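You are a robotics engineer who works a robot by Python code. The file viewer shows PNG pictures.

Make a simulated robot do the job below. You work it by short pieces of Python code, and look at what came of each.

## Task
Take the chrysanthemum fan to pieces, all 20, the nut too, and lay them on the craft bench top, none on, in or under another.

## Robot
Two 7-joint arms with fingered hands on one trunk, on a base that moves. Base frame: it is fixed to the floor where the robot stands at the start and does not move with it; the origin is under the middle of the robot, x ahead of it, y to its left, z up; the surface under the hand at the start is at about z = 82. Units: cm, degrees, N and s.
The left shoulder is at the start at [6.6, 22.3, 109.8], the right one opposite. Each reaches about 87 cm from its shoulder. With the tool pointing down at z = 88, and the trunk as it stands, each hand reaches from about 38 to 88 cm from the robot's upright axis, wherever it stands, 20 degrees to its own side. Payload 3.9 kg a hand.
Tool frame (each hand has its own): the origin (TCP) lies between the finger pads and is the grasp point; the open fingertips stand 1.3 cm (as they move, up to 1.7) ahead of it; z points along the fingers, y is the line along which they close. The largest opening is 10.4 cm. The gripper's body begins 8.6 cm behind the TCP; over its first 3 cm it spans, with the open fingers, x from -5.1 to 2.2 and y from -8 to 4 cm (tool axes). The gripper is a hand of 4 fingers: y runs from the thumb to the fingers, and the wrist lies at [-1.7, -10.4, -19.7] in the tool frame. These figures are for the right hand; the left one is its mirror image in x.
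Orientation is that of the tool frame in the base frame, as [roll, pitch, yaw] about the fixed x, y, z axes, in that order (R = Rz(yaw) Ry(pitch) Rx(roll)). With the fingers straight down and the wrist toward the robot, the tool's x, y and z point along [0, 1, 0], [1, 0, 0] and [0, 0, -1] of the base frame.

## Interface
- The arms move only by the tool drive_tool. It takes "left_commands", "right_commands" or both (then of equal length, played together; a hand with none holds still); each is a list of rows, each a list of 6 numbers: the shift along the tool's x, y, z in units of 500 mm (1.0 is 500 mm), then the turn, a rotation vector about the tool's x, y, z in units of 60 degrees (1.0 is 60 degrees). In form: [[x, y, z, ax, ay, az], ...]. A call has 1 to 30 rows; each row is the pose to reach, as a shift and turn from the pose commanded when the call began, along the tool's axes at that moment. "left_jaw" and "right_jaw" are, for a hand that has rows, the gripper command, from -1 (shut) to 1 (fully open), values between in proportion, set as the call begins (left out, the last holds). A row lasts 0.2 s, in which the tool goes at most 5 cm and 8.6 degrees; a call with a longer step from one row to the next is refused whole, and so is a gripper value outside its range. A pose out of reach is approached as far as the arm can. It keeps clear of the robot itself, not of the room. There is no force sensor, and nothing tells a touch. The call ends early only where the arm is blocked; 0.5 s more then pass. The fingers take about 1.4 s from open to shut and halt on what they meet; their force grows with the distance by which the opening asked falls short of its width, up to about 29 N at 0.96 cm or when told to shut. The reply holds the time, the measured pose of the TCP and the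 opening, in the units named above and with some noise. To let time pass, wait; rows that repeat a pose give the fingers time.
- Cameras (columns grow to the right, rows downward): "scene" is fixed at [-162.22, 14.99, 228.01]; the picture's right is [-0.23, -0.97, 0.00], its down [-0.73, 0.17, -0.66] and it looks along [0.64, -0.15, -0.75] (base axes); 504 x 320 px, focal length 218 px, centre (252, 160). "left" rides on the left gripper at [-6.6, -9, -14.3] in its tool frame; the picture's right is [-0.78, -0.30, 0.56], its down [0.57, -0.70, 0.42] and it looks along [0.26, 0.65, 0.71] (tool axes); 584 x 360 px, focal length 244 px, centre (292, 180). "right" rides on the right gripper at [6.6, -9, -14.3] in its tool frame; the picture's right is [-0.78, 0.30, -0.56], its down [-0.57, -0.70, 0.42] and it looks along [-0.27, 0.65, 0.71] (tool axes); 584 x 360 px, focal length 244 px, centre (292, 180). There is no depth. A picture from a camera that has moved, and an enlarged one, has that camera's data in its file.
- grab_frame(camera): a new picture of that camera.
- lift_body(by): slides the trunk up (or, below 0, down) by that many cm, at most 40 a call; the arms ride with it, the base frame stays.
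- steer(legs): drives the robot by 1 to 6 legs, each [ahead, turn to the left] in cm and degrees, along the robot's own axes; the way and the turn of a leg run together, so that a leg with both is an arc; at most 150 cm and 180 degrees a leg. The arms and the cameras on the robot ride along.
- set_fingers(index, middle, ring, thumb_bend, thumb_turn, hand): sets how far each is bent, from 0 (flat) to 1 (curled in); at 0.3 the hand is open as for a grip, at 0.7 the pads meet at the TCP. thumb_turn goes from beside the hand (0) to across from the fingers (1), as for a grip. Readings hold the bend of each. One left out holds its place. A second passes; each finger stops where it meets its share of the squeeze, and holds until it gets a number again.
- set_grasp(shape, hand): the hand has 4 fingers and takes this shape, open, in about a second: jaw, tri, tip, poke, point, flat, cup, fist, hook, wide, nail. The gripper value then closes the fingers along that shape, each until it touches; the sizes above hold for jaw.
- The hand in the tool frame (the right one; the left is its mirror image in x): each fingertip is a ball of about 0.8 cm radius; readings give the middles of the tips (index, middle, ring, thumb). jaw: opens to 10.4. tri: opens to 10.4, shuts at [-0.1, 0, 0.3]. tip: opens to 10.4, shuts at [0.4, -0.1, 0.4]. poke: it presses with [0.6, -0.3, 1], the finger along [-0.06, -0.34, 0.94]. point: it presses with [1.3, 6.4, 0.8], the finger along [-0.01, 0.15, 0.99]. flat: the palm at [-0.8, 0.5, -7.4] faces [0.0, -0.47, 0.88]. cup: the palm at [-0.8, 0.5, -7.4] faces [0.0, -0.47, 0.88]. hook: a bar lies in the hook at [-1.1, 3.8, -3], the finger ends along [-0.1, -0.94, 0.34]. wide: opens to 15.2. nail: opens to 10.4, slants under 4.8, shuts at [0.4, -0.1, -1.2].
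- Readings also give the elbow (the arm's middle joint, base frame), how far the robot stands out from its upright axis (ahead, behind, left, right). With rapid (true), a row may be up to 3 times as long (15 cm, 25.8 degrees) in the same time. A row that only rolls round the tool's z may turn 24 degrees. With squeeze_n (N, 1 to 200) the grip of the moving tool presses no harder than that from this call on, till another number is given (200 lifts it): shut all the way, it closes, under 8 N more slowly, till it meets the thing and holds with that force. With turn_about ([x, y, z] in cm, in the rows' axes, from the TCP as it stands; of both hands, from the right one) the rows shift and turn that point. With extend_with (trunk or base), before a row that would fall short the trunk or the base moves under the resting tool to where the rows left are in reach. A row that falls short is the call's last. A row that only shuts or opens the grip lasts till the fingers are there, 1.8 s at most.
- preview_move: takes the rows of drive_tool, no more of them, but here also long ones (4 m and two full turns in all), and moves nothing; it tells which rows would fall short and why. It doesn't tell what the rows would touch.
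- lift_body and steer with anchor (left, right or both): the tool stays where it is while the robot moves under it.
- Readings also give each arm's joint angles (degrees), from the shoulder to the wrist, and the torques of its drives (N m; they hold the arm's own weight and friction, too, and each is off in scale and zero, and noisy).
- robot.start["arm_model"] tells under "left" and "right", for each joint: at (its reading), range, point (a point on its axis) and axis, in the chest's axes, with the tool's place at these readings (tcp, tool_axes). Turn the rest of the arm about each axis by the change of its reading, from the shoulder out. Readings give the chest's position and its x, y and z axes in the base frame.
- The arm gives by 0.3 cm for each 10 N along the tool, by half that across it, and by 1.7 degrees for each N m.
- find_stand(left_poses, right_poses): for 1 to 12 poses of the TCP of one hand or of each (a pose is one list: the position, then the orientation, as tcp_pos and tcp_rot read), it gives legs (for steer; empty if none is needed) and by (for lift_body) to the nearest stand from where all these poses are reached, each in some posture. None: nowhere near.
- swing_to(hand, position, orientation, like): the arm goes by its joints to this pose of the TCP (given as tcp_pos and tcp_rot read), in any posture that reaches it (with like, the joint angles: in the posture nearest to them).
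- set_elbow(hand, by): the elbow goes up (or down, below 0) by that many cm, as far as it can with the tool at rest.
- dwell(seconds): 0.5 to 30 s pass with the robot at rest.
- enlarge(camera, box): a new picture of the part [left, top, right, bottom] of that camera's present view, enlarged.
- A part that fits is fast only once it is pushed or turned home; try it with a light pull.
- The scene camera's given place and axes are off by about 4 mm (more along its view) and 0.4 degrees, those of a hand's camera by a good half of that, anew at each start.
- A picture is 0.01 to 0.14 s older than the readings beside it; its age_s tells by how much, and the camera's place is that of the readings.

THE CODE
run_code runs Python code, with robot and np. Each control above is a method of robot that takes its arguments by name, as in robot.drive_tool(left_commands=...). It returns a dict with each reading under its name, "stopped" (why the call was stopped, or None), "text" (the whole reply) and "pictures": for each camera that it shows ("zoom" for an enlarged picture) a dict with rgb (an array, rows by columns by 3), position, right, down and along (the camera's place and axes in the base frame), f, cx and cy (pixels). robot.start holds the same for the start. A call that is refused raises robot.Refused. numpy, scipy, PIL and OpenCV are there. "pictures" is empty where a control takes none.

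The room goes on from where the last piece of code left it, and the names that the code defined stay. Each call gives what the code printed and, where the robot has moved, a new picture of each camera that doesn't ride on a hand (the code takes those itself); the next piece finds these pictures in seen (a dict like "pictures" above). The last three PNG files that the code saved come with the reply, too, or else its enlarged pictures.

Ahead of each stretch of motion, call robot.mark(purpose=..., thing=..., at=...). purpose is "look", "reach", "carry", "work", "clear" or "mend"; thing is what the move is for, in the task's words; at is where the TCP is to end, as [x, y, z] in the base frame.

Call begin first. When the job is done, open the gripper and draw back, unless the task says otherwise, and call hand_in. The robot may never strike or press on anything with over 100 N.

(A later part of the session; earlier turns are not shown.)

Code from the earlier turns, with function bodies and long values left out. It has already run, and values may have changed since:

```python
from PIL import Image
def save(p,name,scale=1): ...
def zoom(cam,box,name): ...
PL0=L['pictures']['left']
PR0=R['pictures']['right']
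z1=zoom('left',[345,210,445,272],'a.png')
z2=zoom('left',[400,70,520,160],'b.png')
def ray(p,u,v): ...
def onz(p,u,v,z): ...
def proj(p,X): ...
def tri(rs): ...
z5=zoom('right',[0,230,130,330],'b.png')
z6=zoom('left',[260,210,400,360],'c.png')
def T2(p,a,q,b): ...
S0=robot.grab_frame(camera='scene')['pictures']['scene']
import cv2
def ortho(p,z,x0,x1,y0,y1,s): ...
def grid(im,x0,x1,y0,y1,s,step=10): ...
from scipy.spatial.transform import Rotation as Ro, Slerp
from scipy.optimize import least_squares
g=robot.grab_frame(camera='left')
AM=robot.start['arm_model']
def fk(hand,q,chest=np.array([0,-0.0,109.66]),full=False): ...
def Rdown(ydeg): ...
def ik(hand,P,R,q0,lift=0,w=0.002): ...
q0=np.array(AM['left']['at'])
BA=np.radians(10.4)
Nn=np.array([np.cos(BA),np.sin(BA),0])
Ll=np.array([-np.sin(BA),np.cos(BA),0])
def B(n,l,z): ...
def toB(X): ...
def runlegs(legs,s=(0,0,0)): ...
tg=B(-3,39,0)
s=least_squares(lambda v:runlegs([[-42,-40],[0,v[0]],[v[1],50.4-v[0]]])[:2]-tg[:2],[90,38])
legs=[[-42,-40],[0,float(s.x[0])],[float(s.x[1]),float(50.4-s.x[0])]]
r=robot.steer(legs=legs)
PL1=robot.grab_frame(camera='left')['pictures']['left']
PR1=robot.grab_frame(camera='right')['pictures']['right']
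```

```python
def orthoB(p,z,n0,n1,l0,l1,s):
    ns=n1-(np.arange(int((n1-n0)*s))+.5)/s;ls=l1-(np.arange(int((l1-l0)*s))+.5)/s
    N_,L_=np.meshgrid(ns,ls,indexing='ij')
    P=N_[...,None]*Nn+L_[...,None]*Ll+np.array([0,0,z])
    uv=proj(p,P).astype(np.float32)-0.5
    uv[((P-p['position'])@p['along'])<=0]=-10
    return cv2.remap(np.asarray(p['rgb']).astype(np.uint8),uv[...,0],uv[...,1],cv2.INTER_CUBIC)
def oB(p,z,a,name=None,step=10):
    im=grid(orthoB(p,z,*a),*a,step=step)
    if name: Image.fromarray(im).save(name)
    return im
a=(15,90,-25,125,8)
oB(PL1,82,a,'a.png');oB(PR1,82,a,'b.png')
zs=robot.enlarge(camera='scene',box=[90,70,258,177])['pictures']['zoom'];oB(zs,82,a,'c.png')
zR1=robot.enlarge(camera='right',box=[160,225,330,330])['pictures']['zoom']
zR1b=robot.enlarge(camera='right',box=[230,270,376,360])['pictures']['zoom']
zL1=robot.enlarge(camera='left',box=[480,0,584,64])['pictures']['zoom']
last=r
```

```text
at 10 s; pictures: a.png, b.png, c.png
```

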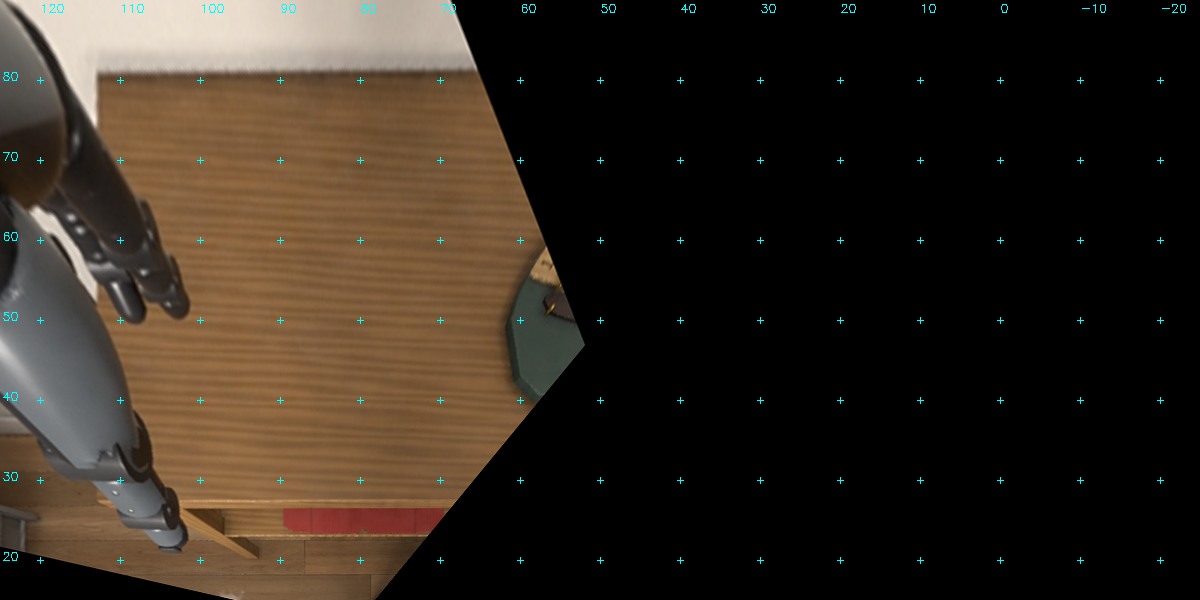

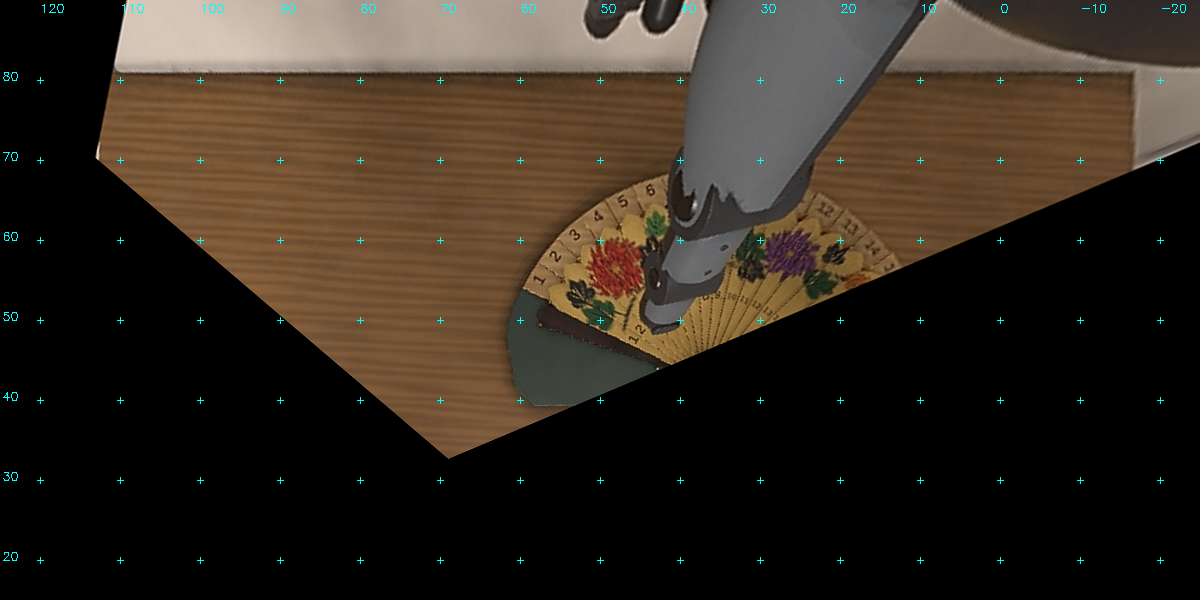

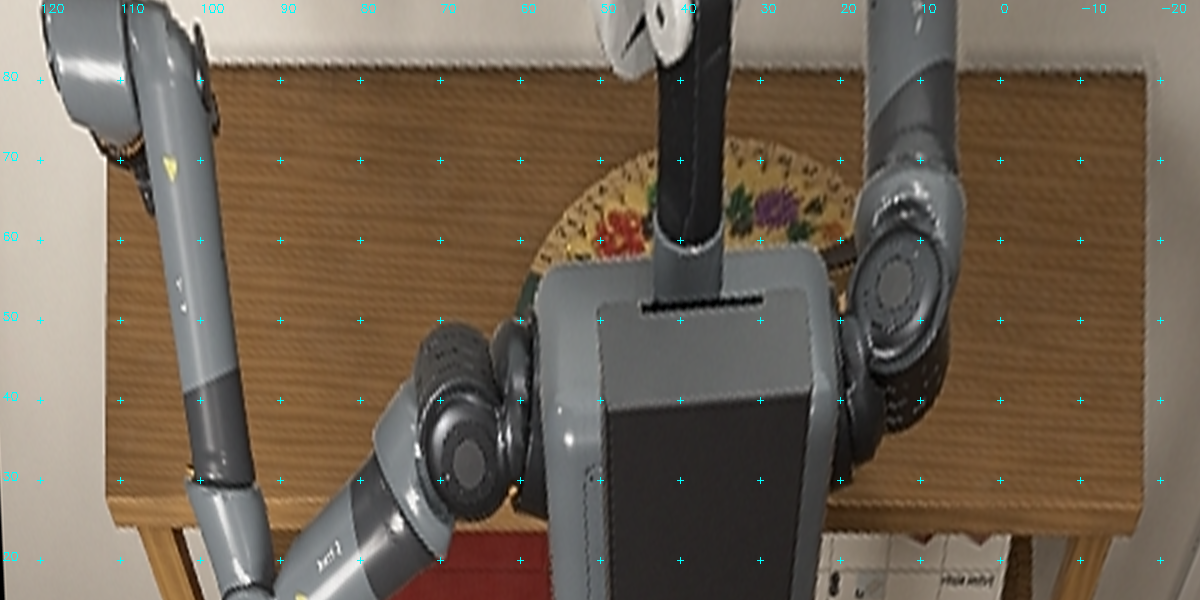

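```python
def Rpsi(psi): return Rdown(psi+10.4)
def meas(r,h): return np.array(r[h+'_tcp_pos'],float),Ro.from_euler('xyz',r[h+'_tcp_rot'],degrees=True).as_matrix()
def psi_of(R): return (np.degrees(np.arctan2(R[1,1],R[0,1]))-10.4+180)%360-180
cmd={}
def sync(r,hs=('left','right')):
    for h in hs:
        P,R=meas(r,h); ps=psi_of(R)
        if h in cmd: ps+=360*round((cmd[h]['psi']-ps)/360)
        cmd[h]=dict(P=P,R=R,psi=ps)
def stat(r,hs=('left','right')):
    if r['stopped']: print('STOPPED',r['stopped'])
    for h in hs:
        P,R=meas(r,h)
        e=Ro.from_matrix(cmd[h]['R'].T@R).as_rotvec(degrees=True)
        print('t=%.1f'%r['clock'],h,'nlz',toB(P),'psi %.1f'%psi_of(R),'err',toB(P-cmd[h]['P']),e,'w',r[h+'_gripper_width'],'elb',toB(np.array(r[h+'_elbow'])).round(0),'q',np.round(r[h+'_joint angles']))
def torows(h,poses):
    P0,R0=cmd[h]['P'],cmd[h]['R']
    return [[float(v) for v in np.r_[R0.T@(P-P0)/50,Ro.from_matrix(R0.T@R).as_rotvec(degrees=True)/60]] for P,R,_ in poses]
def cur(h): return np.r_[toB(cmd[h]['P']),cmd[h]['psi']]
def pose(w): return (B(*w[:3]),Rpsi(w[3]),w[3])
def curve(ctrl,n=None,vmax=4.5,amax=8.0,ease=True):
    # Bezier through control points (n,l,z,psi); returns samples without the start
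    ctrl=np.array(ctrl,float);t=np.linspace(0,1,401)[:,None]
    from math import comb
    k=len(ctrl)-1;C=sum(comb(k,i)*t**i*(1-t)**(k-i)*ctrl[i] for i in range(k+1))
    d=np.diff(C,axis=0);cost=np.maximum(np.linalg.norm(d[:,:3],axis=1)/vmax,np.abs(d[:,3])/amax)+1e-9
    s=np.r_[0,np.cumsum(cost)]
    need=int(np.ceil(s[-1]+(1.0 if ease and s[-1]>1 else 0)))
    n=max(n or 0,need,1)
    w=np.ones(n)
    if ease and n>=3: w[0]=w[-1]=0.5
    u=np.cumsum(w)/w.sum()*s[-1]
    return [np.array([np.interp(x,s,C[:,j]) for j in range(4)]) for x in u]
def drive(left=None,right=None,lj=None,rj=None,quiet=False,**kw):
    global last
    ws={h:list(w) for h,w in (('left',left),('right',right)) if w is not None}
    n=max(len(w) for w in ws.values())
    for w in ws.values(): w+= [w[-1]]*(n-len(w))
    for i in range(0,n,30):
        a=dict(kw);ps={}
        for h,w in ws.items():
            ps[h]=[x if isinstance(x,tuple) else pose(x) for x in w[i:i+30]];a[h+'_commands']=torows(h,ps[h])
        if i==0:
            if lj is not None:a['left_jaw']=float(lj)
            if rj is not None:a['right_jaw']=float(rj)
        r=robot.drive_tool(**a);last=r
        for h in ws: cmd[h]=dict(P=ps[h][-1][0],R=ps[h][-1][1],psi=ps[h][-1][2])
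        if r['stopped']:
            print(r['text']);sync(r,ws.keys());raise RuntimeError('stopped')
    if not quiet: stat(r,ws.keys())
    return r
def prev(left=None,right=None):
    a={}
    for h,w in (('left',left),('right',right)):
        if w is not None:a[h+'_commands']=torows(h,[x if isinstance(x,tuple) else pose(x) for x in w])
    print(robot.preview_move(**a)['text'])
def mark(p,thing,w): robot.mark(purpose=p,thing=thing,at=[round(float(v),1) for v in B(*w[:3])])
mark('reach','the nut',[43.4,38.3,89])
r=robot.lift_body(by=12,anchor='both');last=r;sync(r);stat(r)
wl=curve([cur('left'),[42,44,101,-60]]);wr=curve([cur('right'),[45,15,112,50],[34,6,93,80]])
print(len(wl),len(wr));prev(left=wl);prev(right=wr)
```

```text
t=12.7 left nlz [ 24.2   93.85 104.06] psi 4.9 err [0. 0. 0.] [0. 0. 0.] w 10.37 elb [-10.  82. 101.] q [-21.  37.  51. 136.  64. -97.  -3.]
t=12.7 right nlz [ 49.01  57.03 114.11] psi 4.9 err [0. 0. 0.] [0. 0. 0.] w 10.36 elb [ 33.  21. 132.] q [ 103.   32.  -71.   81. -110.   85. -108.]
13 15
left hand would fall short: row 4, 5, 6, 7, 8, 9, 10, 11, 12, 13 (row 4: joint 1, 4 at its end (1 is at the shoulder); short by 4.8 cm and 5.0 degrees; another posture of the arm reaches the last pose; with extend_with the robot looks for a place from which the rows are in reach)
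left fingertips at the last pose, as now bent (base frame): [[36.3, 45.7, 100.7], [38.2, 47.2, 100.6], [40.0, 48.7, 101.0], [29.5, 55.6, 100.9]]
right hand would fall short: row 8, 9, 10, 11, 12, 13, 14, 15 (row 8: joint 7 at its end (1 is at the shoulder); short by 2.3 cm and 3.0 degrees; another posture of the arm reaches the last pose; with extend_with the robot looks for a place from which the rows are in reach)
right fingertips at the last pose, as now bent (base frame): [[31.1, 18.0, 92.7], [33.4, 18.1, 92.6], [35.8, 18.1, 93.0], [32.5, 6.1, 92.9]]
at 13 s; pictures: scene
```

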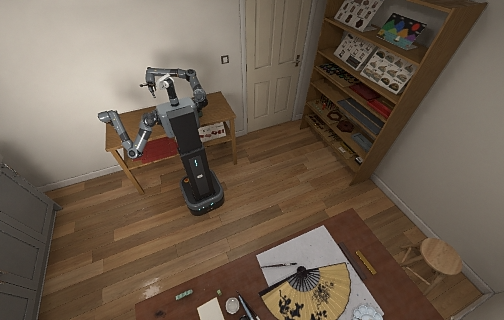

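```python
def chest(r):
    return np.array(r['chest position']),np.array(r['chest axes']).T
def fkw(h,q):
    c,Rc=chest(last);P,R,pts=fk(h,q,np.zeros(3),True);return c+Rc@P,Rc@R,pts@Rc.T+c
def ikw(h,w,q0):
    c,Rc=chest(last);P,R,_=pose(w)
    q,e,el=ik(h,Rc.T@(P-c)+np.array([0,0,109.66]),Rc.T@R,np.array(q0,float));return q,e
print(fk('right',q0)[0],fk('left',q0)[0])
qn=np.array(last['right_joint angles'])
for w in ([34,6,102,80],[36,8,104,60]):
  for seed in ([0,40,10,110,70,-80,-50],[60,50,-40,100,70,-85,0]):
    q,e=ikw('right',w,seed);print(w,q.round(0),e)
    for t in np.linspace(0,1,7):
        P,R,pts=fkw('right',qn+(q-qn)*t);print('   ',toB(P).round(0),'elb',toB(pts[3]).round(0),'wr',toB(pts[5]).round(0))
wl=curve([cur('left'),[46,85,104,-15],[43,44,101,-50]]);prev(left=wl)
```

```text
[ 34.02 -50.15 104.13] [ 34.03  50.13 104.13]
[34, 6, 102, 80] [ -16.   56.   36.  126.  105. -101.  -51.] 0.0008699104389444032
    [ 49.  57. 114.] elb [ 33.  21. 132.] wr [ 39.  54. 134.]
    [ 37.  66. 126.] elb [ 34.  16. 124.] wr [ 40.  47. 136.]
    [ 47.  54. 146.] elb [ 32.  10. 116.] wr [ 45.  34. 136.]
    [ 64.  29. 145.] elb [ 26.   5. 109.] wr [ 48.  20. 132.]
    [ 68.  10. 124.] elb [ 19.   0. 106.] wr [ 46.   8. 126.]
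    [ 55.   5. 107.] elb [ 10.  -3. 105.] wr [ 41.  -1. 122.]
    [ 34.   6. 102.] elb [  2.  -6. 107.] wr [ 34.  -5. 122.]
[34, 6, 102, 80] [ -10.   49.   36.  127.  101. -109.  -49.] 0.001797606696783277
    [ 49.  57. 114.] elb [ 33.  21. 132.] wr [ 39.  54. 134.]
    [ 36.  67. 127.] elb [ 34.  16. 124.] wr [ 40.  48. 137.]
    [ 45.  56. 148.] elb [ 32.  12. 116.] wr [ 44.  36. 137.]
    [ 63.  30. 147.] elb [ 28.   7. 109.] wr [ 47.  22. 134.]
    [ 68.  12. 126.] elb [ 21.   2. 105.] wr [ 46.  10. 128.]
    [ 56.   7. 108.] elb [ 12.  -1. 103.] wr [ 41.   0. 123.]
    [ 34.   6. 102.] elb [  3.  -4. 104.] wr [ 34.  -5. 122.]
[36, 8, 104, 60] [-15.  53.  37. 133.  95. -95. -30.] 0.0009979972344950226
    [ 49.  57. 114.] elb [ 33.  21. 132.] wr [ 39.  54. 134.]
    [ 36.  67. 126.] elb [ 34.  16. 124.] wr [ 39.  47. 136.]
    [ 43.  56. 146.] elb [ 32.  11. 116.] wr [ 43.  36. 137.]
    [ 60.  32. 147.] elb [ 27.   6. 109.] wr [ 46.  22. 133.]
    [ 66.  14. 129.] elb [ 19.   1. 105.] wr [ 44.  10. 128.]
    [ 56.   8. 112.] elb [ 11.  -3. 104.] wr [ 39.   1. 125.]
    [ 36.   8. 104.] elb [  2.  -5. 106.] wr [ 32.  -2. 124.]
[36, 8, 104, 60] [  -8.   45.   36.  134.   90. -104.  -29.] 0.0018360027522322593
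    [ 49.  57. 114.] elb [ 33.  21. 132.] wr [ 39.  54. 134.]
    [ 35.  68. 126.] elb [ 34.  17. 124.] wr [ 39.  48. 137.]
    [ 42.  57. 148.] elb [ 33.  12. 116.] wr [ 42.  37. 138.]
    [ 59.  33. 149.] elb [ 28.   8. 109.] wr [ 45.  24. 135.]
    [ 66.  15. 131.] elb [ 21.   4. 104.] wr [ 44.  12. 130.]
    [ 56.   9. 112.] elb [ 13.   0. 102.] wr [ 39.   3. 125.]
    [ 36.   8. 104.] elb [  4.  -2. 102.] wr [ 32.  -2. 124.]
every row is in reach
left fingertips at the last pose, as now bent (base frame): [[38.2, 46.5, 100.7], [39.7, 48.2, 100.6], [41.3, 50.1, 101.0], [29.8, 55.0, 100.9]]
at 13 s; pictures: scene
```

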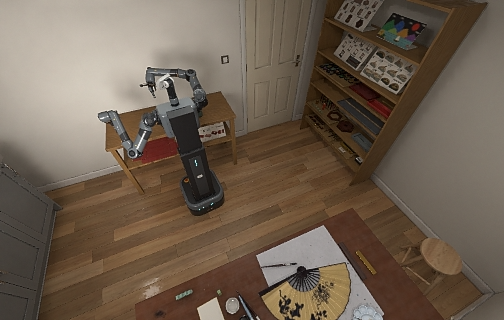

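```python
w=[34,6,94,78];q,e=ikw('right',w,[0,40,10,110,70,-80,-50]);print(q,e)
P,R,_=pose(w)
mark('reach','the top guard of the fan (wait beside it)',w)
try:
    r=robot.swing_to(hand='right',position=P.tolist(),orientation=Ro.from_matrix(R).as_euler('xyz',degrees=True).tolist(),like=q.tolist());last=r
    print(r['text']);sync(r,['right']);stat(r)
    PR2=robot.grab_frame(camera='right')['pictures']['right'];save(PR2,'r.png',2)
except robot.Refused as ex: print(ex)
```

```text
[-20.01  50.06  28.18 125.33  94.22 -95.04 -57.56] 0.0007136906115107412
clock: 17.7
left_tcp_pos: [6.79, 96.75, 104.13]
left_tcp_rot: [179.9, 0.0, 105.3]
left_gripper_width: 10.37
left_shape: jaw
left_bend: [0.3, 0.3, 0.3, 0.3, 0.98]
left_fingertips: [[-1.26, 5.93, 0.37], [1.11, 5.97, 0.4], [3.47, 6.03, 0.01], [0.03, -5.98, 0.12]]
left_joint angles: [-20.8, 37.2, 50.6, 136.3, 64.3, -97.2, -2.9]
left_joint torques: [1.75, 4.96, 6.61, 3.15, -1.04, 0.81, 0.08]
left_elbow: [-24.94, 78.86, 101.22]
right_tcp_pos: [32.36, 11.99, 94.08]
right_tcp_rot: [-180.0, 0.0, 178.3]
right_gripper_width: 10.38
right_shape: jaw
right_bend: [0.3, 0.3, 0.3, 0.3, 0.98]
right_fingertips: [[1.22, 5.93, 0.19], [-1.13, 6.0, 0.37], [-3.43, 6.01, -0.04], [0.05, -6.0, 0.09]]
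right_joint angles: [-20.2, 50.0, 28.1, 125.5, 94.0, -94.9, -57.5]
right_joint torques: [5.02, 9.78, 7.42, 3.11, 0.36, 0.43, -0.05]
right_elbow: [-0.02, -3.98, 105.07]
trunk travel left (down, up): [-67.0, 27.0]
robot x, y, heading: [-12.95, 39.48, 15.3]
stands out: [42.4, 23.6, 55.4, 54.0]
chest position: [-12.68, 39.5, 121.68]
chest axes: [[0.9639, 0.2662, 0.0], [-0.2662, 0.9639, 0.0], [0.0, 0.0, 1.0]]
t=17.7 left nlz [ 24.14  93.93 104.13] psi 4.9 err [-0.06  0.08  0.07] [-0.   0.1  0. ] w 10.37 elb [-10.  82. 101.] q [-21.  37.  51. 136.  64. -97.  -3.]
t=17.7 right nlz [33.99  5.95 94.08] psi 77.9 err [0. 0. 0.] [0. 0. 0.] w 10.38 elb [ -1.  -4. 105.] q [-20.  50.  28. 126.  94. -95. -58.]
at 18 s; pictures: scene, r.png
```

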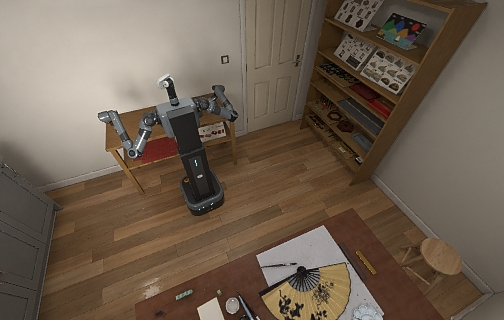

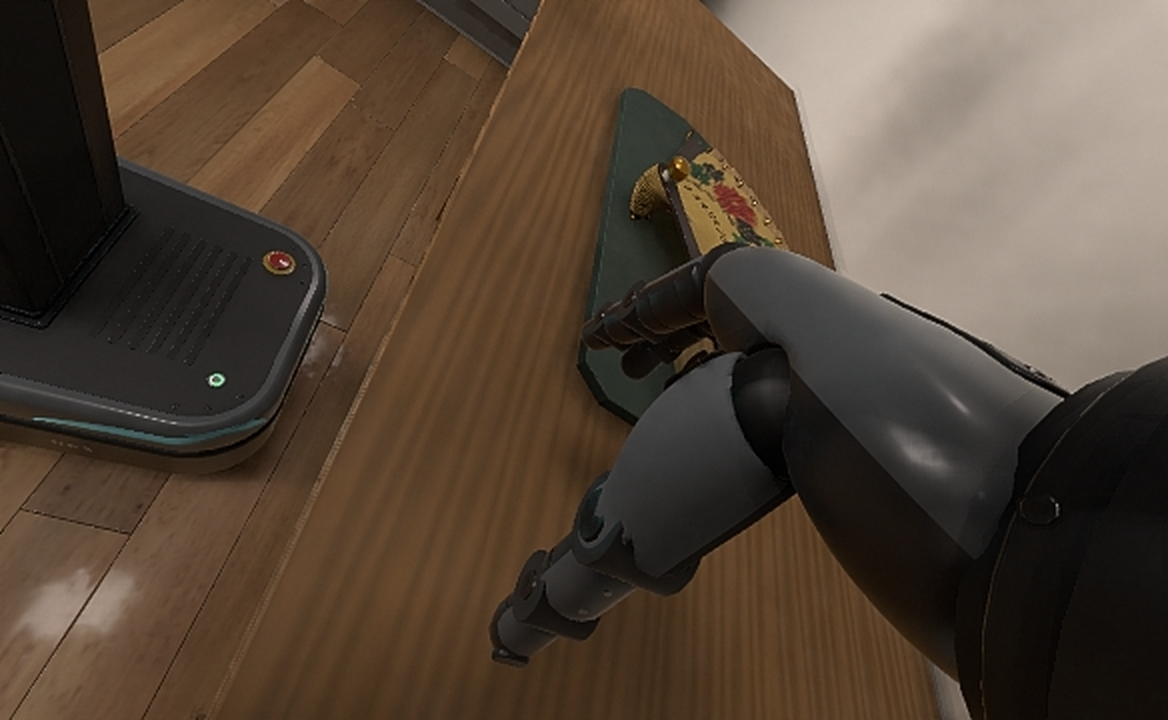

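```python
def look(cam,X,half,name=None,W=900,H=700,up=None):
    # upright virtual view centred on base-frame point X; half = half width in cm at X
    p=robot.grab_frame(camera=cam)['pictures'][cam]
    X=np.asarray(X,float);o=np.array(p['position'],float);d=X-o;D=np.linalg.norm(d);a=d/D
    upv=np.array([0,0,1.]) if up is None else np.array(up,float)
    rt=np.cross(a,upv);rt/=np.linalg.norm(rt);dn=np.cross(a,rt)
    c=proj(p,X);hh=half*H/W
    cs=proj(p,np.array([X+sx*half*rt+sy*hh*dn for sx in(-1,1) for sy in(-1,1)]))
    Hh,Ww=p['rgb'].shape[:2]
    box=[max(0,int(cs[:,0].min())),max(0,int(cs[:,1].min())),min(Ww,int(cs[:,0].max())+1),min(Hh,int(cs[:,1].max())+1)]
    z=robot.enlarge(camera=cam,box=box)['pictures']['zoom']
    v=dict(position=o,right=rt,down=dn,along=a,f=W/2/half*D,cx=W/2,cy=H/2)
    U,V=np.meshgrid(np.arange(W)+.5,np.arange(H)+.5)
    Pp=o+a+rt*((U-v['cx'])/v['f'])[...,None]+dn*((V-v['cy'])/v['f'])[...,None]
    uv=proj(z,Pp).astype(np.float32)-.5
    v['rgb']=cv2.remap(np.asarray(z['rgb']).astype(np.uint8),uv[...,0],uv[...,1],cv2.INTER_CUBIC)
    v['src']=z;v['cam']=cam
    if name: Image.fromarray(gam(v['rgb'])).save(name)
    return v
def gam(im,g=0.75): return (255*(np.asarray(im)/255.)**g).astype(np.uint8)
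v1=look('right',B(43.4,38.3,86.5),5,'a.png',1000,900)
```

```text
at 18 s; pictures: a.png
```

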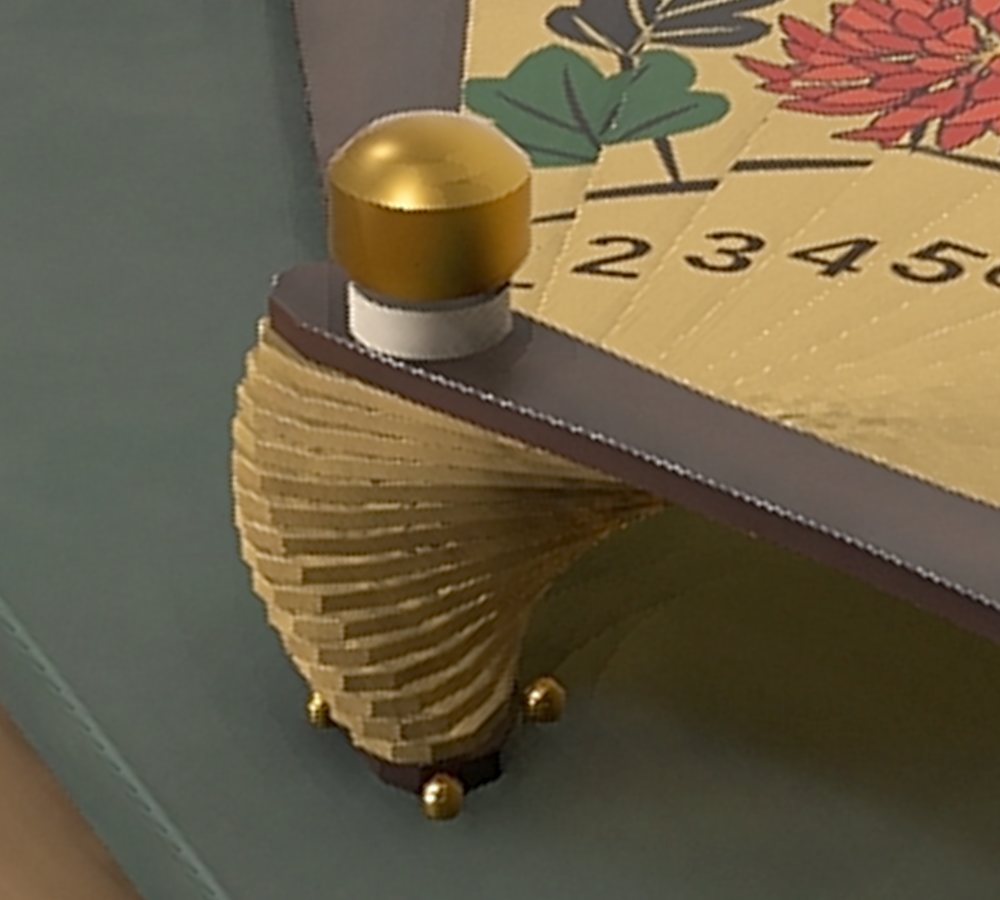

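```python
mark('reach','the nut',[43.4,38.3,89])
drive(left=curve([cur('left'),[46,85,104,-15],[43,44,100,-60]]))
r=robot.set_grasp(shape='tri',hand='left');last=r;print(r['left_fingertips'],r['left_bend'],r['left_gripper_width'])
PL2=robot.grab_frame(camera='left')['pictures']['left'];save(PL2,'l.png',2)
v2=look('left',B(43.4,38.3,86.5),5,'a.png',1000,900)
```

```text
t=20.9 left nlz [ 42.99  44.05 100.03] psi -59.9 err [-0.01  0.05  0.03] [ 0.1 -0.1 -0.1] w 10.37 elb [ 18.  77. 103.] q [ 36.  31. -36. 124.  54. -85.   4.]
[[-1.26, 5.93, 0.37], [1.11, 5.97, 0.4], [2.96, -0.71, -4.93], [0.03, -5.98, 0.12]] [0.3, 0.3, 0.92, 0.3, 0.98] 10.38
at 22 s; pictures: scene, l.png, a.png
```

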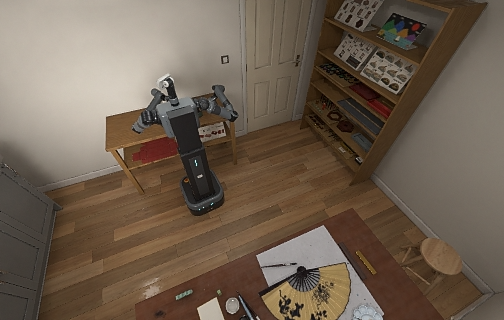

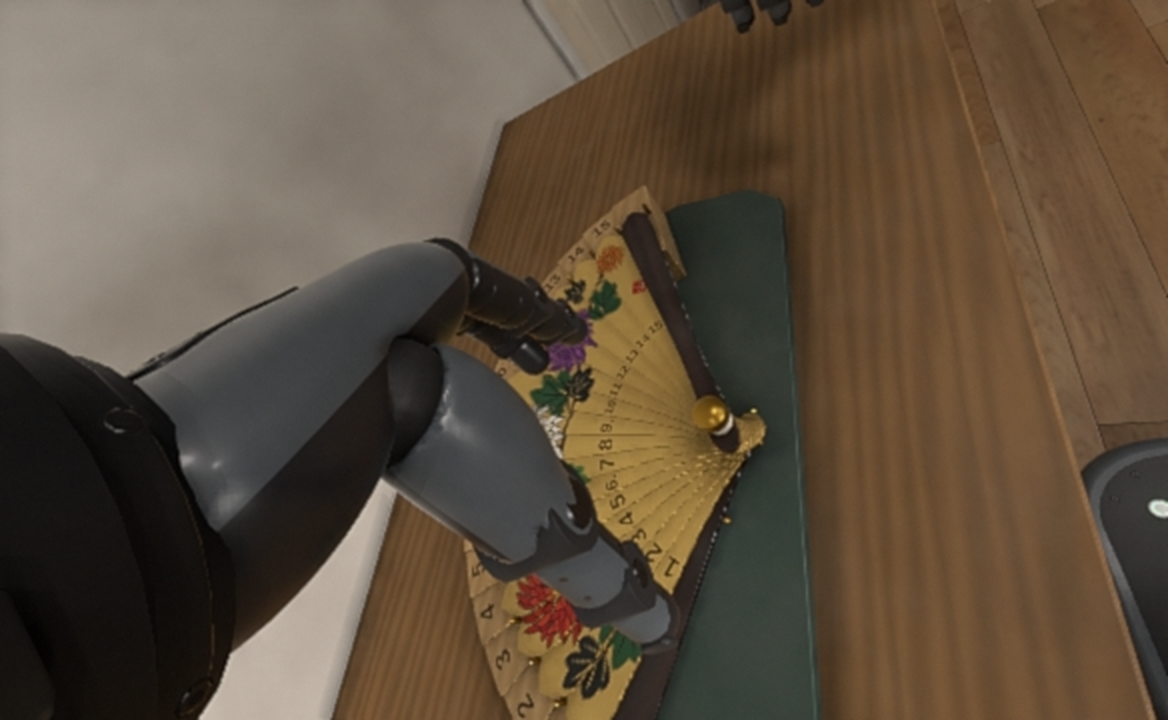

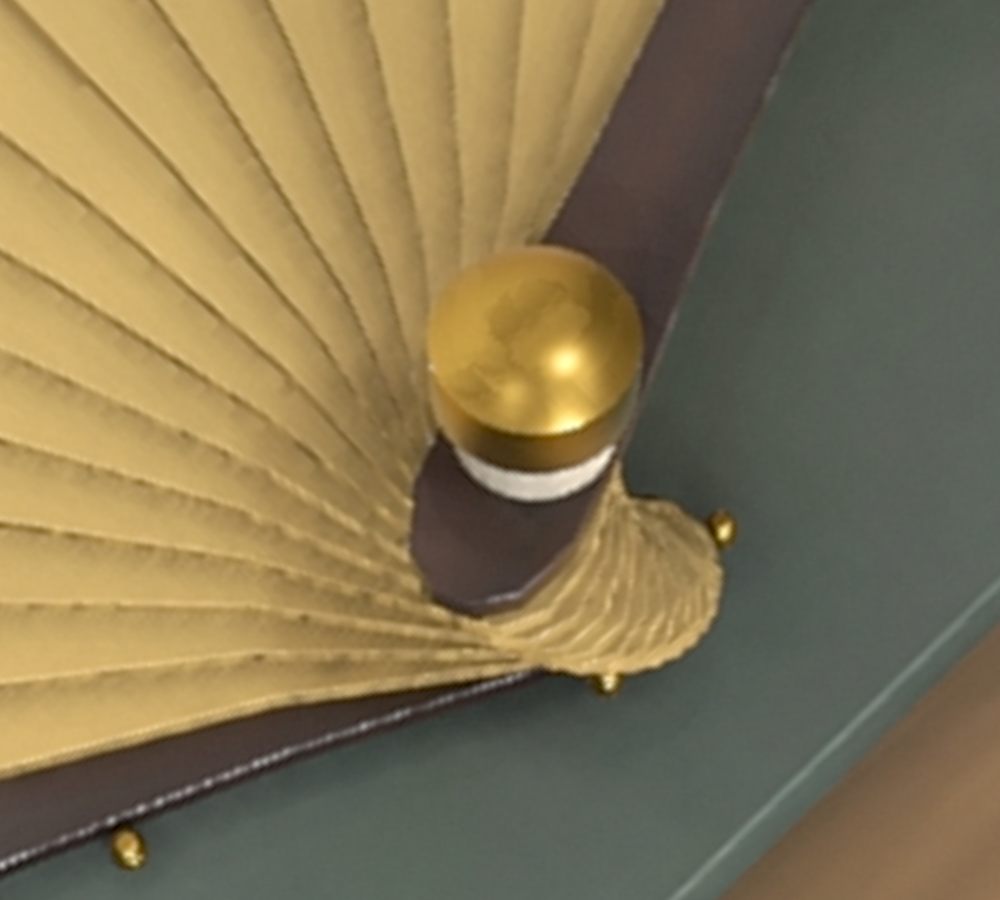

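```python
def tiles(cam,pts,size=146):
    p=robot.grab_frame(camera=cam)['pictures'][cam]
    uv=proj(p,pts);uv=uv[((pts-p['position'])@p['along'])>0]
    u0,v0=np.clip(uv.min(0),0,[584,360]);u1,v1_=np.clip(uv.max(0),0,[584,360])
    hh=size*360/584;out=[]
    for u in np.linspace(u0,max(u0,u1-size),max(1,int(np.ceil((u1-u0)/size*1.1)))):
        for v in np.linspace(v0,max(v0,v1_-hh),max(1,int(np.ceil((v1_-v0)/hh*1.1)))):
            u=min(u,584-size);v=min(v,360-hh)
            out.append(robot.enlarge(camera=cam,box=[int(u),int(v),int(u)+size,int(v+hh)])['pictures']['zoom'])
    return [p]+out
piv=np.array([43.1,38.4])
fanpts=np.array([B(piv[0]+24*np.cos(a),piv[1]+24*np.sin(a),85-2*a) for a in np.radians(np.arange(-72,73,12))]+[B(40,38.4,83),B(43,38.4,90)])
views=[dict(cam='left',ims=[PL0,z6,z2,z1]),dict(cam='right',ims=[PR0,z5]),dict(cam='right',ims=[PR1,zR1,zR1b]),
       dict(cam='right',ims=tiles('right',fanpts)),dict(cam='left',ims=tiles('left',fanpts))]
def surf(N_,L_):
    th=np.degrees(np.arctan2(L_-piv[1],N_-piv[0]))
    return np.clip(85.3-th/8.5*0.24,83,87.4)
OA=(38,70,13,64,20)
def orthoS(view,zf=surf,a=OA):
    n0,n1,l0,l1,s=a
    ns=n1-(np.arange(int((n1-n0)*s))+.5)/s;ls=l1-(np.arange(int((l1-l0)*s))+.5)/s
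    N_,L_=np.meshgrid(ns,ls,indexing='ij');P=N_[...,None]*Nn+L_[...,None]*Ll;P[...,2]=zf(N_,L_)
    out=np.zeros(P.shape,np.uint8)
    for p in view['ims']:
        uv=proj(p,P).astype(np.float32)-.5;h,w=p['rgb'].shape[:2]
        ok=(uv[...,0]>1)&(uv[...,0]<w-2)&(uv[...,1]>1)&(uv[...,1]<h-2)&(((P-p['position'])@p['along'])>0)
        im=cv2.remap(np.asarray(p['rgb']).astype(np.uint8),uv[...,0],uv[...,1],cv2.INTER_CUBIC);out[ok]=im[ok]
    return out
O=[orthoS(v) for v in views]
Image.fromarray(np.vstack([np.hstack([O[0],O[2]]),np.hstack([O[3],O[4]])])).save('a.png')
```

```text
at 22 s; pictures: none, as the robot has not moved
```

View /workdir/runs/start0/a.png

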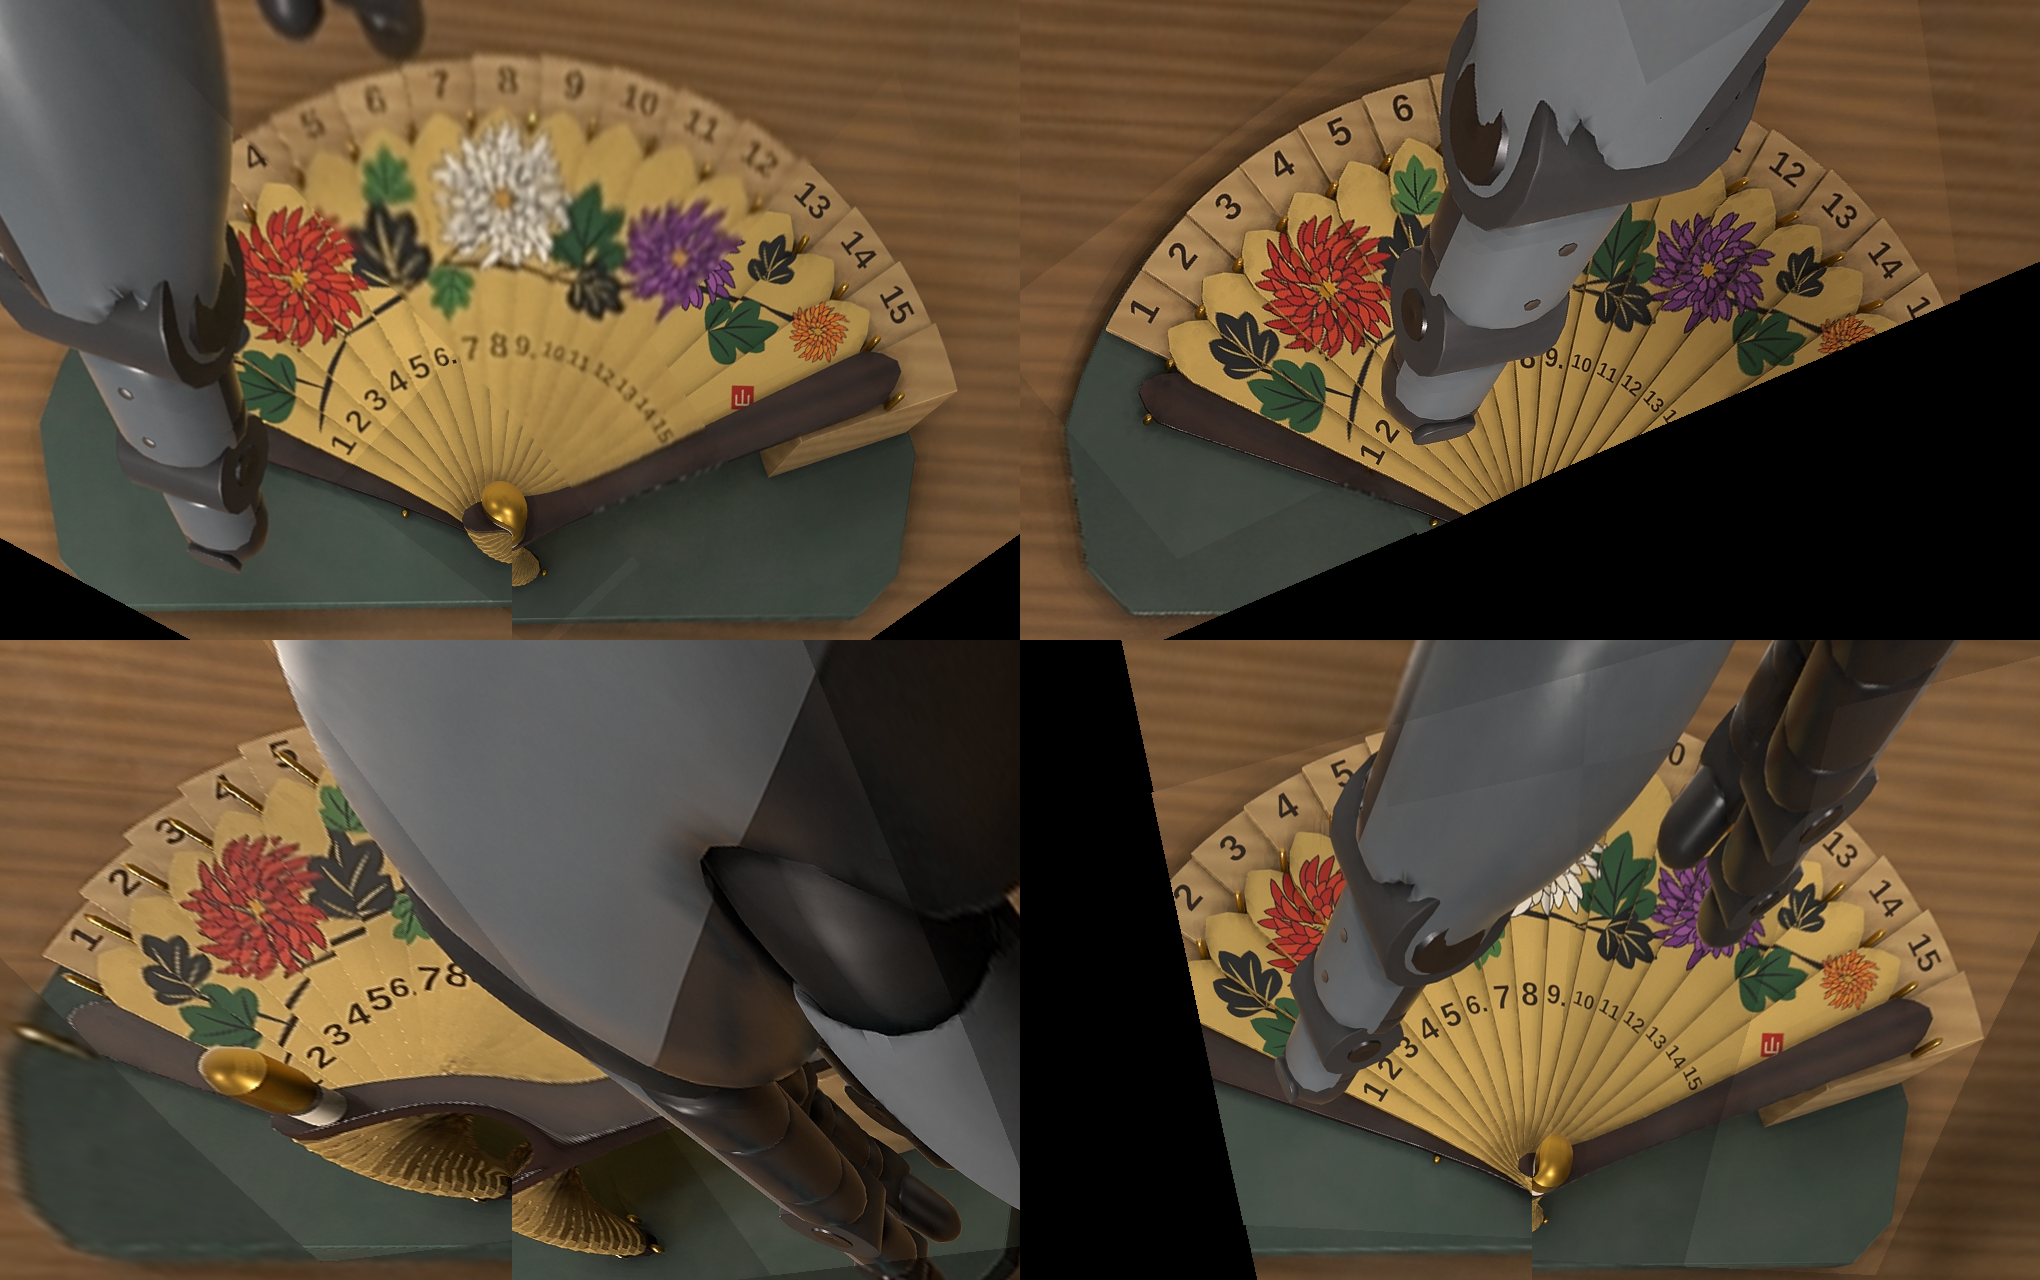

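```python
w1=curve([cur('left'),[43.1,38.6,95,-190]])
prev(left=w1[3::4]+[w1[-1]]+[[43.1,38.6,89,a] for a in range(-190,71,20)])
def jaw(wd): return 2*wd/10.4-1
mark('reach','the nut',[43.1,38.6,89])
r=drive(left=w1,lj=jaw(4.5));print(r['left_fingertips'])
views.append(dict(cam='left',ims=tiles('left',fanpts)))
save(views[-1]['ims'][0],'l.png',2)
v3=look('left',B(43.1,38.6,88),4,'a.png',900,800)
v4=look('right',B(43.1,38.6,91),6,'b.png',900,900)
```

```text
every row is in reach
left fingertips at the last pose, as now bent (base frame): [[37.6, 51.5, 88.7], [35.4, 52.0, 88.6], [32.4, 45.6, 93.9], [34.5, 40.0, 88.9]]
t=25.9 left nlz [43.29 38.65 95.01] psi 170.1 err [0.19 0.05 0.01] [-0.3  0.  -0.1] w 4.4 elb [ 31.  62. 120.] q [  84.   12.  -74.   65.  115. -108. -123.]
[[-0.99, 3.04, 0.42], [1.09, 3.03, 0.36], [3.08, -0.76, -5.34], [0.02, -3.05, 0.3]]
at 26 s; pictures: scene, l.png, a.png, b.png
```

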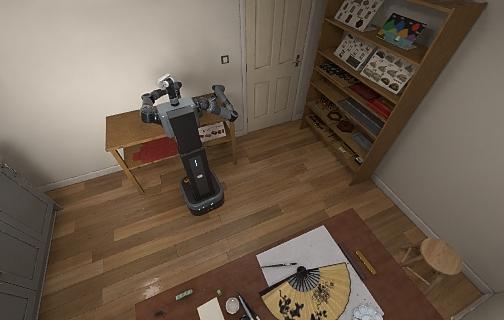

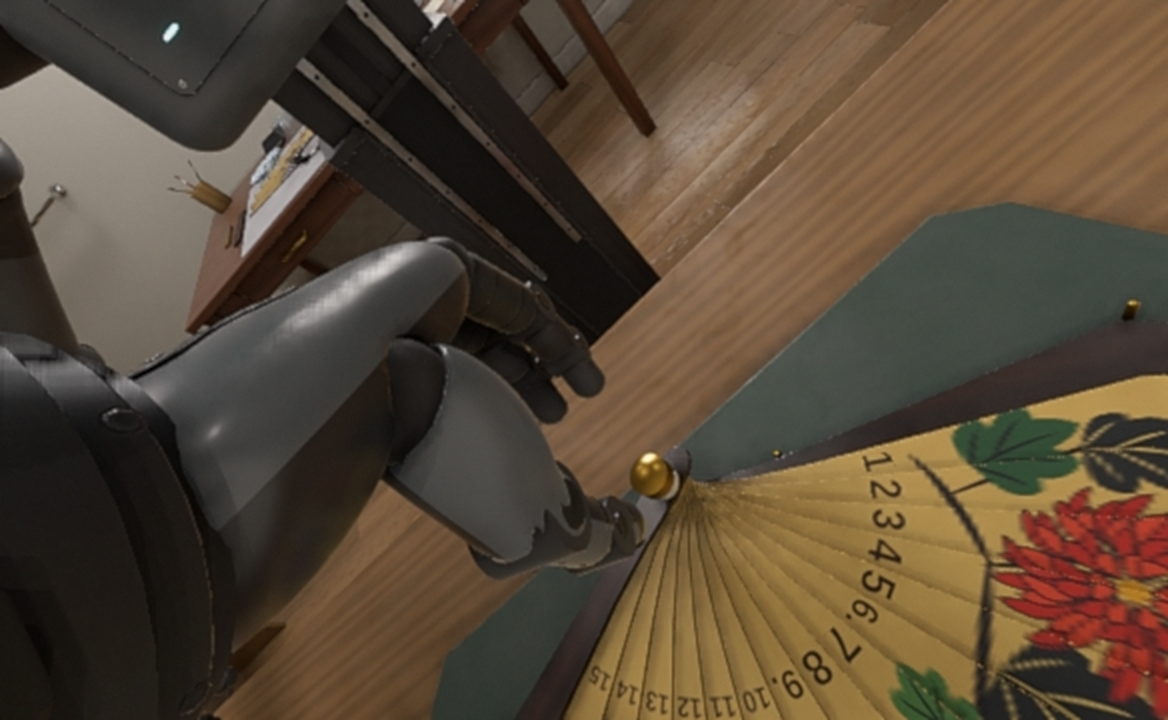

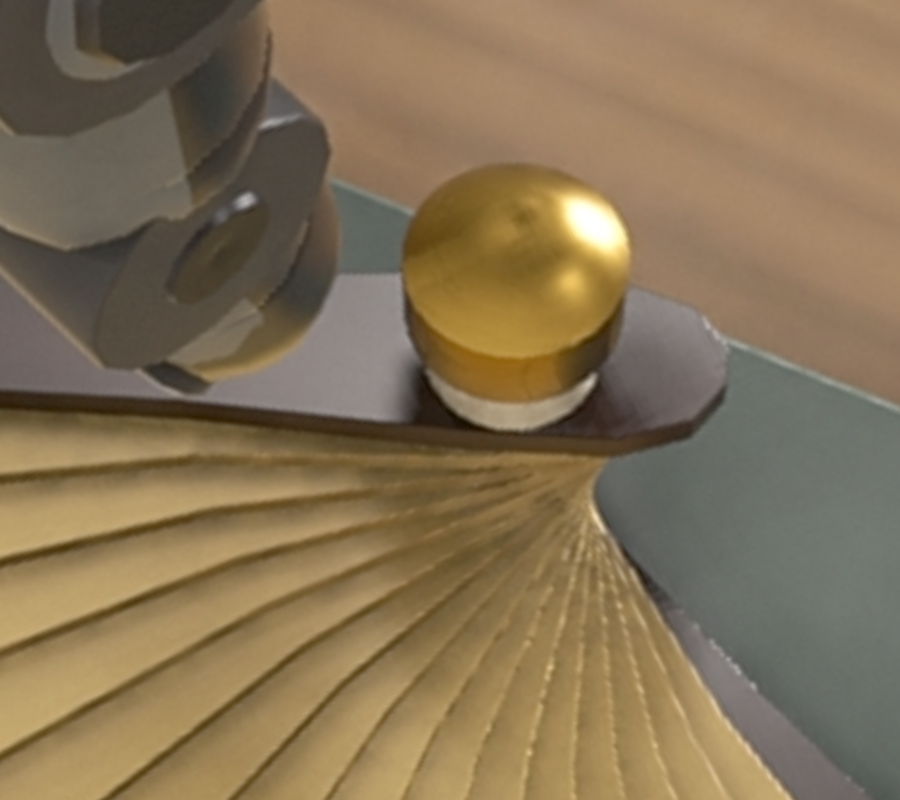

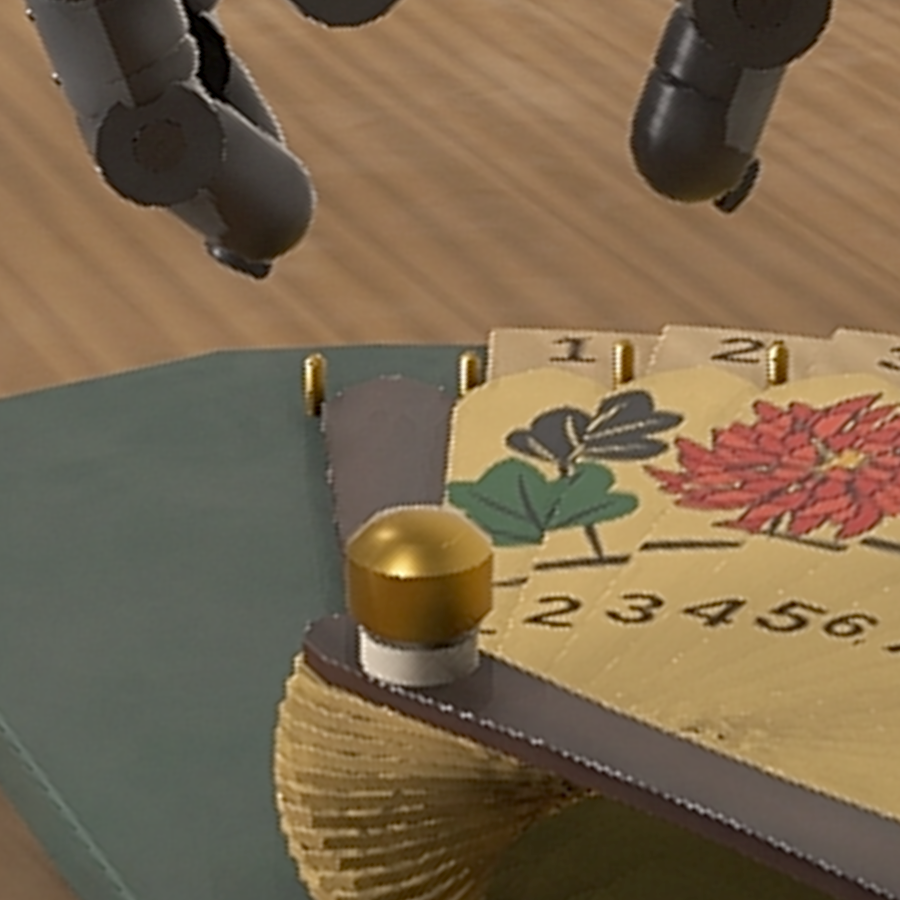

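```python
def pix2P(rc,a=OA,zf=surf):
    n0,n1,l0,l1,s=a;n=n1-(rc[0]+.5)/s;l=l1-(rc[1]+.5)/s;return B(n,l,float(zf(n,l)))
def gray(o):
    g=cv2.cvtColor(o,cv2.COLOR_RGB2GRAY).astype(np.float32);return cv2.GaussianBlur(g,(0,0),1.0)
def matchviews(refs,ids,O,thr=0.9):
    G={i:gray(O[i]) for i in ids};tr=[]
    n0,n1,l0,l1,s=OA
    rr,cc=np.indices(G[ids[0]].shape);N_=n1-(rr+.5)/s;L_=l1-(cc+.5)/s
    rad=np.hypot(N_-piv[0],L_-piv[1]);th=np.degrees(np.arctan2(L_-piv[1],N_-piv[0]))
    mask=((rad>8)&(rad<23.5)&(np.abs(th)<63)&~((rad>18.7)&(rad<21))).astype(np.uint8)
    for i in refs:
        m=mask.copy()
        for t in tr:
            if i in t: cv2.circle(m,(int(t[i][1]),int(t[i][0])),8,0,-1)
        cs=cv2.goodFeaturesToTrack(G[i],250,0.05,12,mask=m,blockSize=9)
        for c in cs[:,0]:
            x,y=int(c[0]),int(c[1]);h=12;S=18
            if min(x,y)<h+S or y+h+S>=G[i].shape[0] or x+h+S>=G[i].shape[1]: continue
            T=G[i][y-h:y+h+1,x-h:x+h+1];t={i:(y,x)}
            for j in ids:
                if j==i: continue
                M=cv2.matchTemplate(G[j][y-h-S:y+h+S+1,x-h-S:x+h+S+1],T,cv2.TM_CCOEFF_NORMED)
                a,b=np.unravel_index(M.argmax(),M.shape)
                if M[a,b]>thr and 0<a<2*S and 0<b<2*S:
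                    da=.5*(M[a-1,b]-M[a+1,b])/(M[a-1,b]-2*M[a,b]+M[a+1,b]);db=.5*(M[a,b-1]-M[a,b+1])/(M[a,b-1]-2*M[a,b]+M[a,b+1])
                    t[j]=(y+a+da-S,x+b+db-S)
            if len(t)>=2: tr.append(t)
    return tr
O=[orthoS(v) for v in views]
tr=matchviews([4,5,2,0],list(range(6)),O)
print(len(tr),[sum(i in t for t in tr) for i in range(6)])
def camR(p): 
    M=np.stack([p['right'],p['down'],p['along']],1);u,s,vt=np.linalg.svd(M);return u@vt
def mktracks(tr):
    out=[]
    for t in tr:
        d={}
        for i,rc in t.items():
            v=pix2P(rc)-views[i]['ims'][0]['position'];d[i]=v/np.linalg.norm(v)
        out.append(d)
    return out
tracks=mktracks(tr)
# nut rim centre by hand
man={'nutrim':{3:ray(v1,430,173)[1],4:ray(v2,535,341)[1],5:ray(v3,516,263)[1],0:ray(z1,548/2,298/2)[1]}}
def BAfit(tracks,known=[],fixed=None):
    nv=len(views);names=['left','right']
    Rs=[camR(v['ims'][0]) for v in views];Os=[np.array(v['ims'][0]['position'],float) for v in views]
    ti=np.array([k for k,t in enumerate(tracks) for i in t]);vi=np.array([i for t in tracks for i in t]);D0=np.array([t[i] for t in tracks for i in t])
    def corr(x):
        Q=[];Oo=[]
        for i,v in enumerate(views):
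            m=x[6*names.index(v['cam']):][:6];e=x[12+6*i:][:6]
            Qe=Ro.from_rotvec(np.radians(e[3:])).as_matrix()
            Q.append(Qe@Rs[i]@Ro.from_rotvec(np.radians(m[3:])).as_matrix()@Rs[i].T)
            Oo.append(Os[i]+Rs[i]@m[:3]+e[:3]+(Qe-np.eye(3))@(-17*Rs[i][:,2]))
        return np.array(Q),np.array(Oo)
    def solve(x):
        Q,Oo=corr(x);D=np.einsum('kij,kj->ki',Q[vi],D0);o=Oo[vi]
        M=np.eye(3)-D[:,:,None]*D[:,None,:];A=np.zeros((len(tracks),3,3));b=np.zeros((len(tracks),3))
        np.add.at(A,ti,M);np.add.at(b,ti,np.einsum('kij,kj->ki',M,o))
        X=np.linalg.solve(A+1e-9*np.eye(3),b[...,None])[...,0]
        return X,np.einsum('kij,kj->ki',M,X[ti]-o),Q,Oo
    def f(x):
        X,e,Q,Oo=solve(x);e=e/0.03;en=np.linalg.norm(e,axis=1,keepdims=True);e=e*np.sqrt(np.log1p(en**2))/np.maximum(en,1e-9)
        ks=[np.cross(Xk-Oo[i],Q[i]@d)/sg for i,d,Xk,sg in known]
        return np.r_[e.ravel()*0.7,x[:12]/0.22,(x[12:].reshape(-1,6)/[.04,.04,.04,.05,.05,.05]).ravel(),np.ravel(ks)]
    x=np.zeros(12+6*nv)
    s=least_squares(f,x);X,e,Q,Oo=solve(s.x)
    en=np.linalg.norm(e,axis=1);worst=np.zeros(len(tracks));np.maximum.at(worst,ti,en)
    sd=np.sqrt(np.diag(np.linalg.inv(s.jac.T@s.jac)))
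    return s.x,X,worst,sd
x,X,worst,sd=BAfit(tracks+list(man.values()))
print(x[:12].reshape(2,6),'\n',sd[:12].reshape(2,6),'\n',x[12:].reshape(-1,6));print(np.median(worst),(worst<0.06).mean());print('nut rim',toB(X[-1]),worst[-1])
```

```text
270 [185, 38, 199, 1, 176, 54]
[[ 0.16  0.21 -0.25 -0.    0.07  0.11]
 [-0.04 -0.1   0.03 -0.01 -0.2  -0.04]] 
 [[0.11 0.09 0.12 0.11 0.12 0.09]
 [0.12 0.12 0.13 0.12 0.11 0.07]] 
 [[-0.02 -0.11 -0.04 -0.07  0.02 -0.04]
 [ 0.01  0.01  0.    0.01 -0.   -0.  ]
 [-0.   -0.01 -0.   -0.01  0.01  0.01]
 [-0.   -0.   -0.   -0.    0.    0.  ]
 [ 0.07  0.1   0.06  0.05 -0.06  0.03]
 [-0.05  0.01 -0.02  0.    0.02  0.01]]
0.0075867762278771815 0.7380073800738007
nut rim [42.72 38.73 89.44] 0.1748074342327001
at 26 s; pictures: none, as the robot has not moved
```

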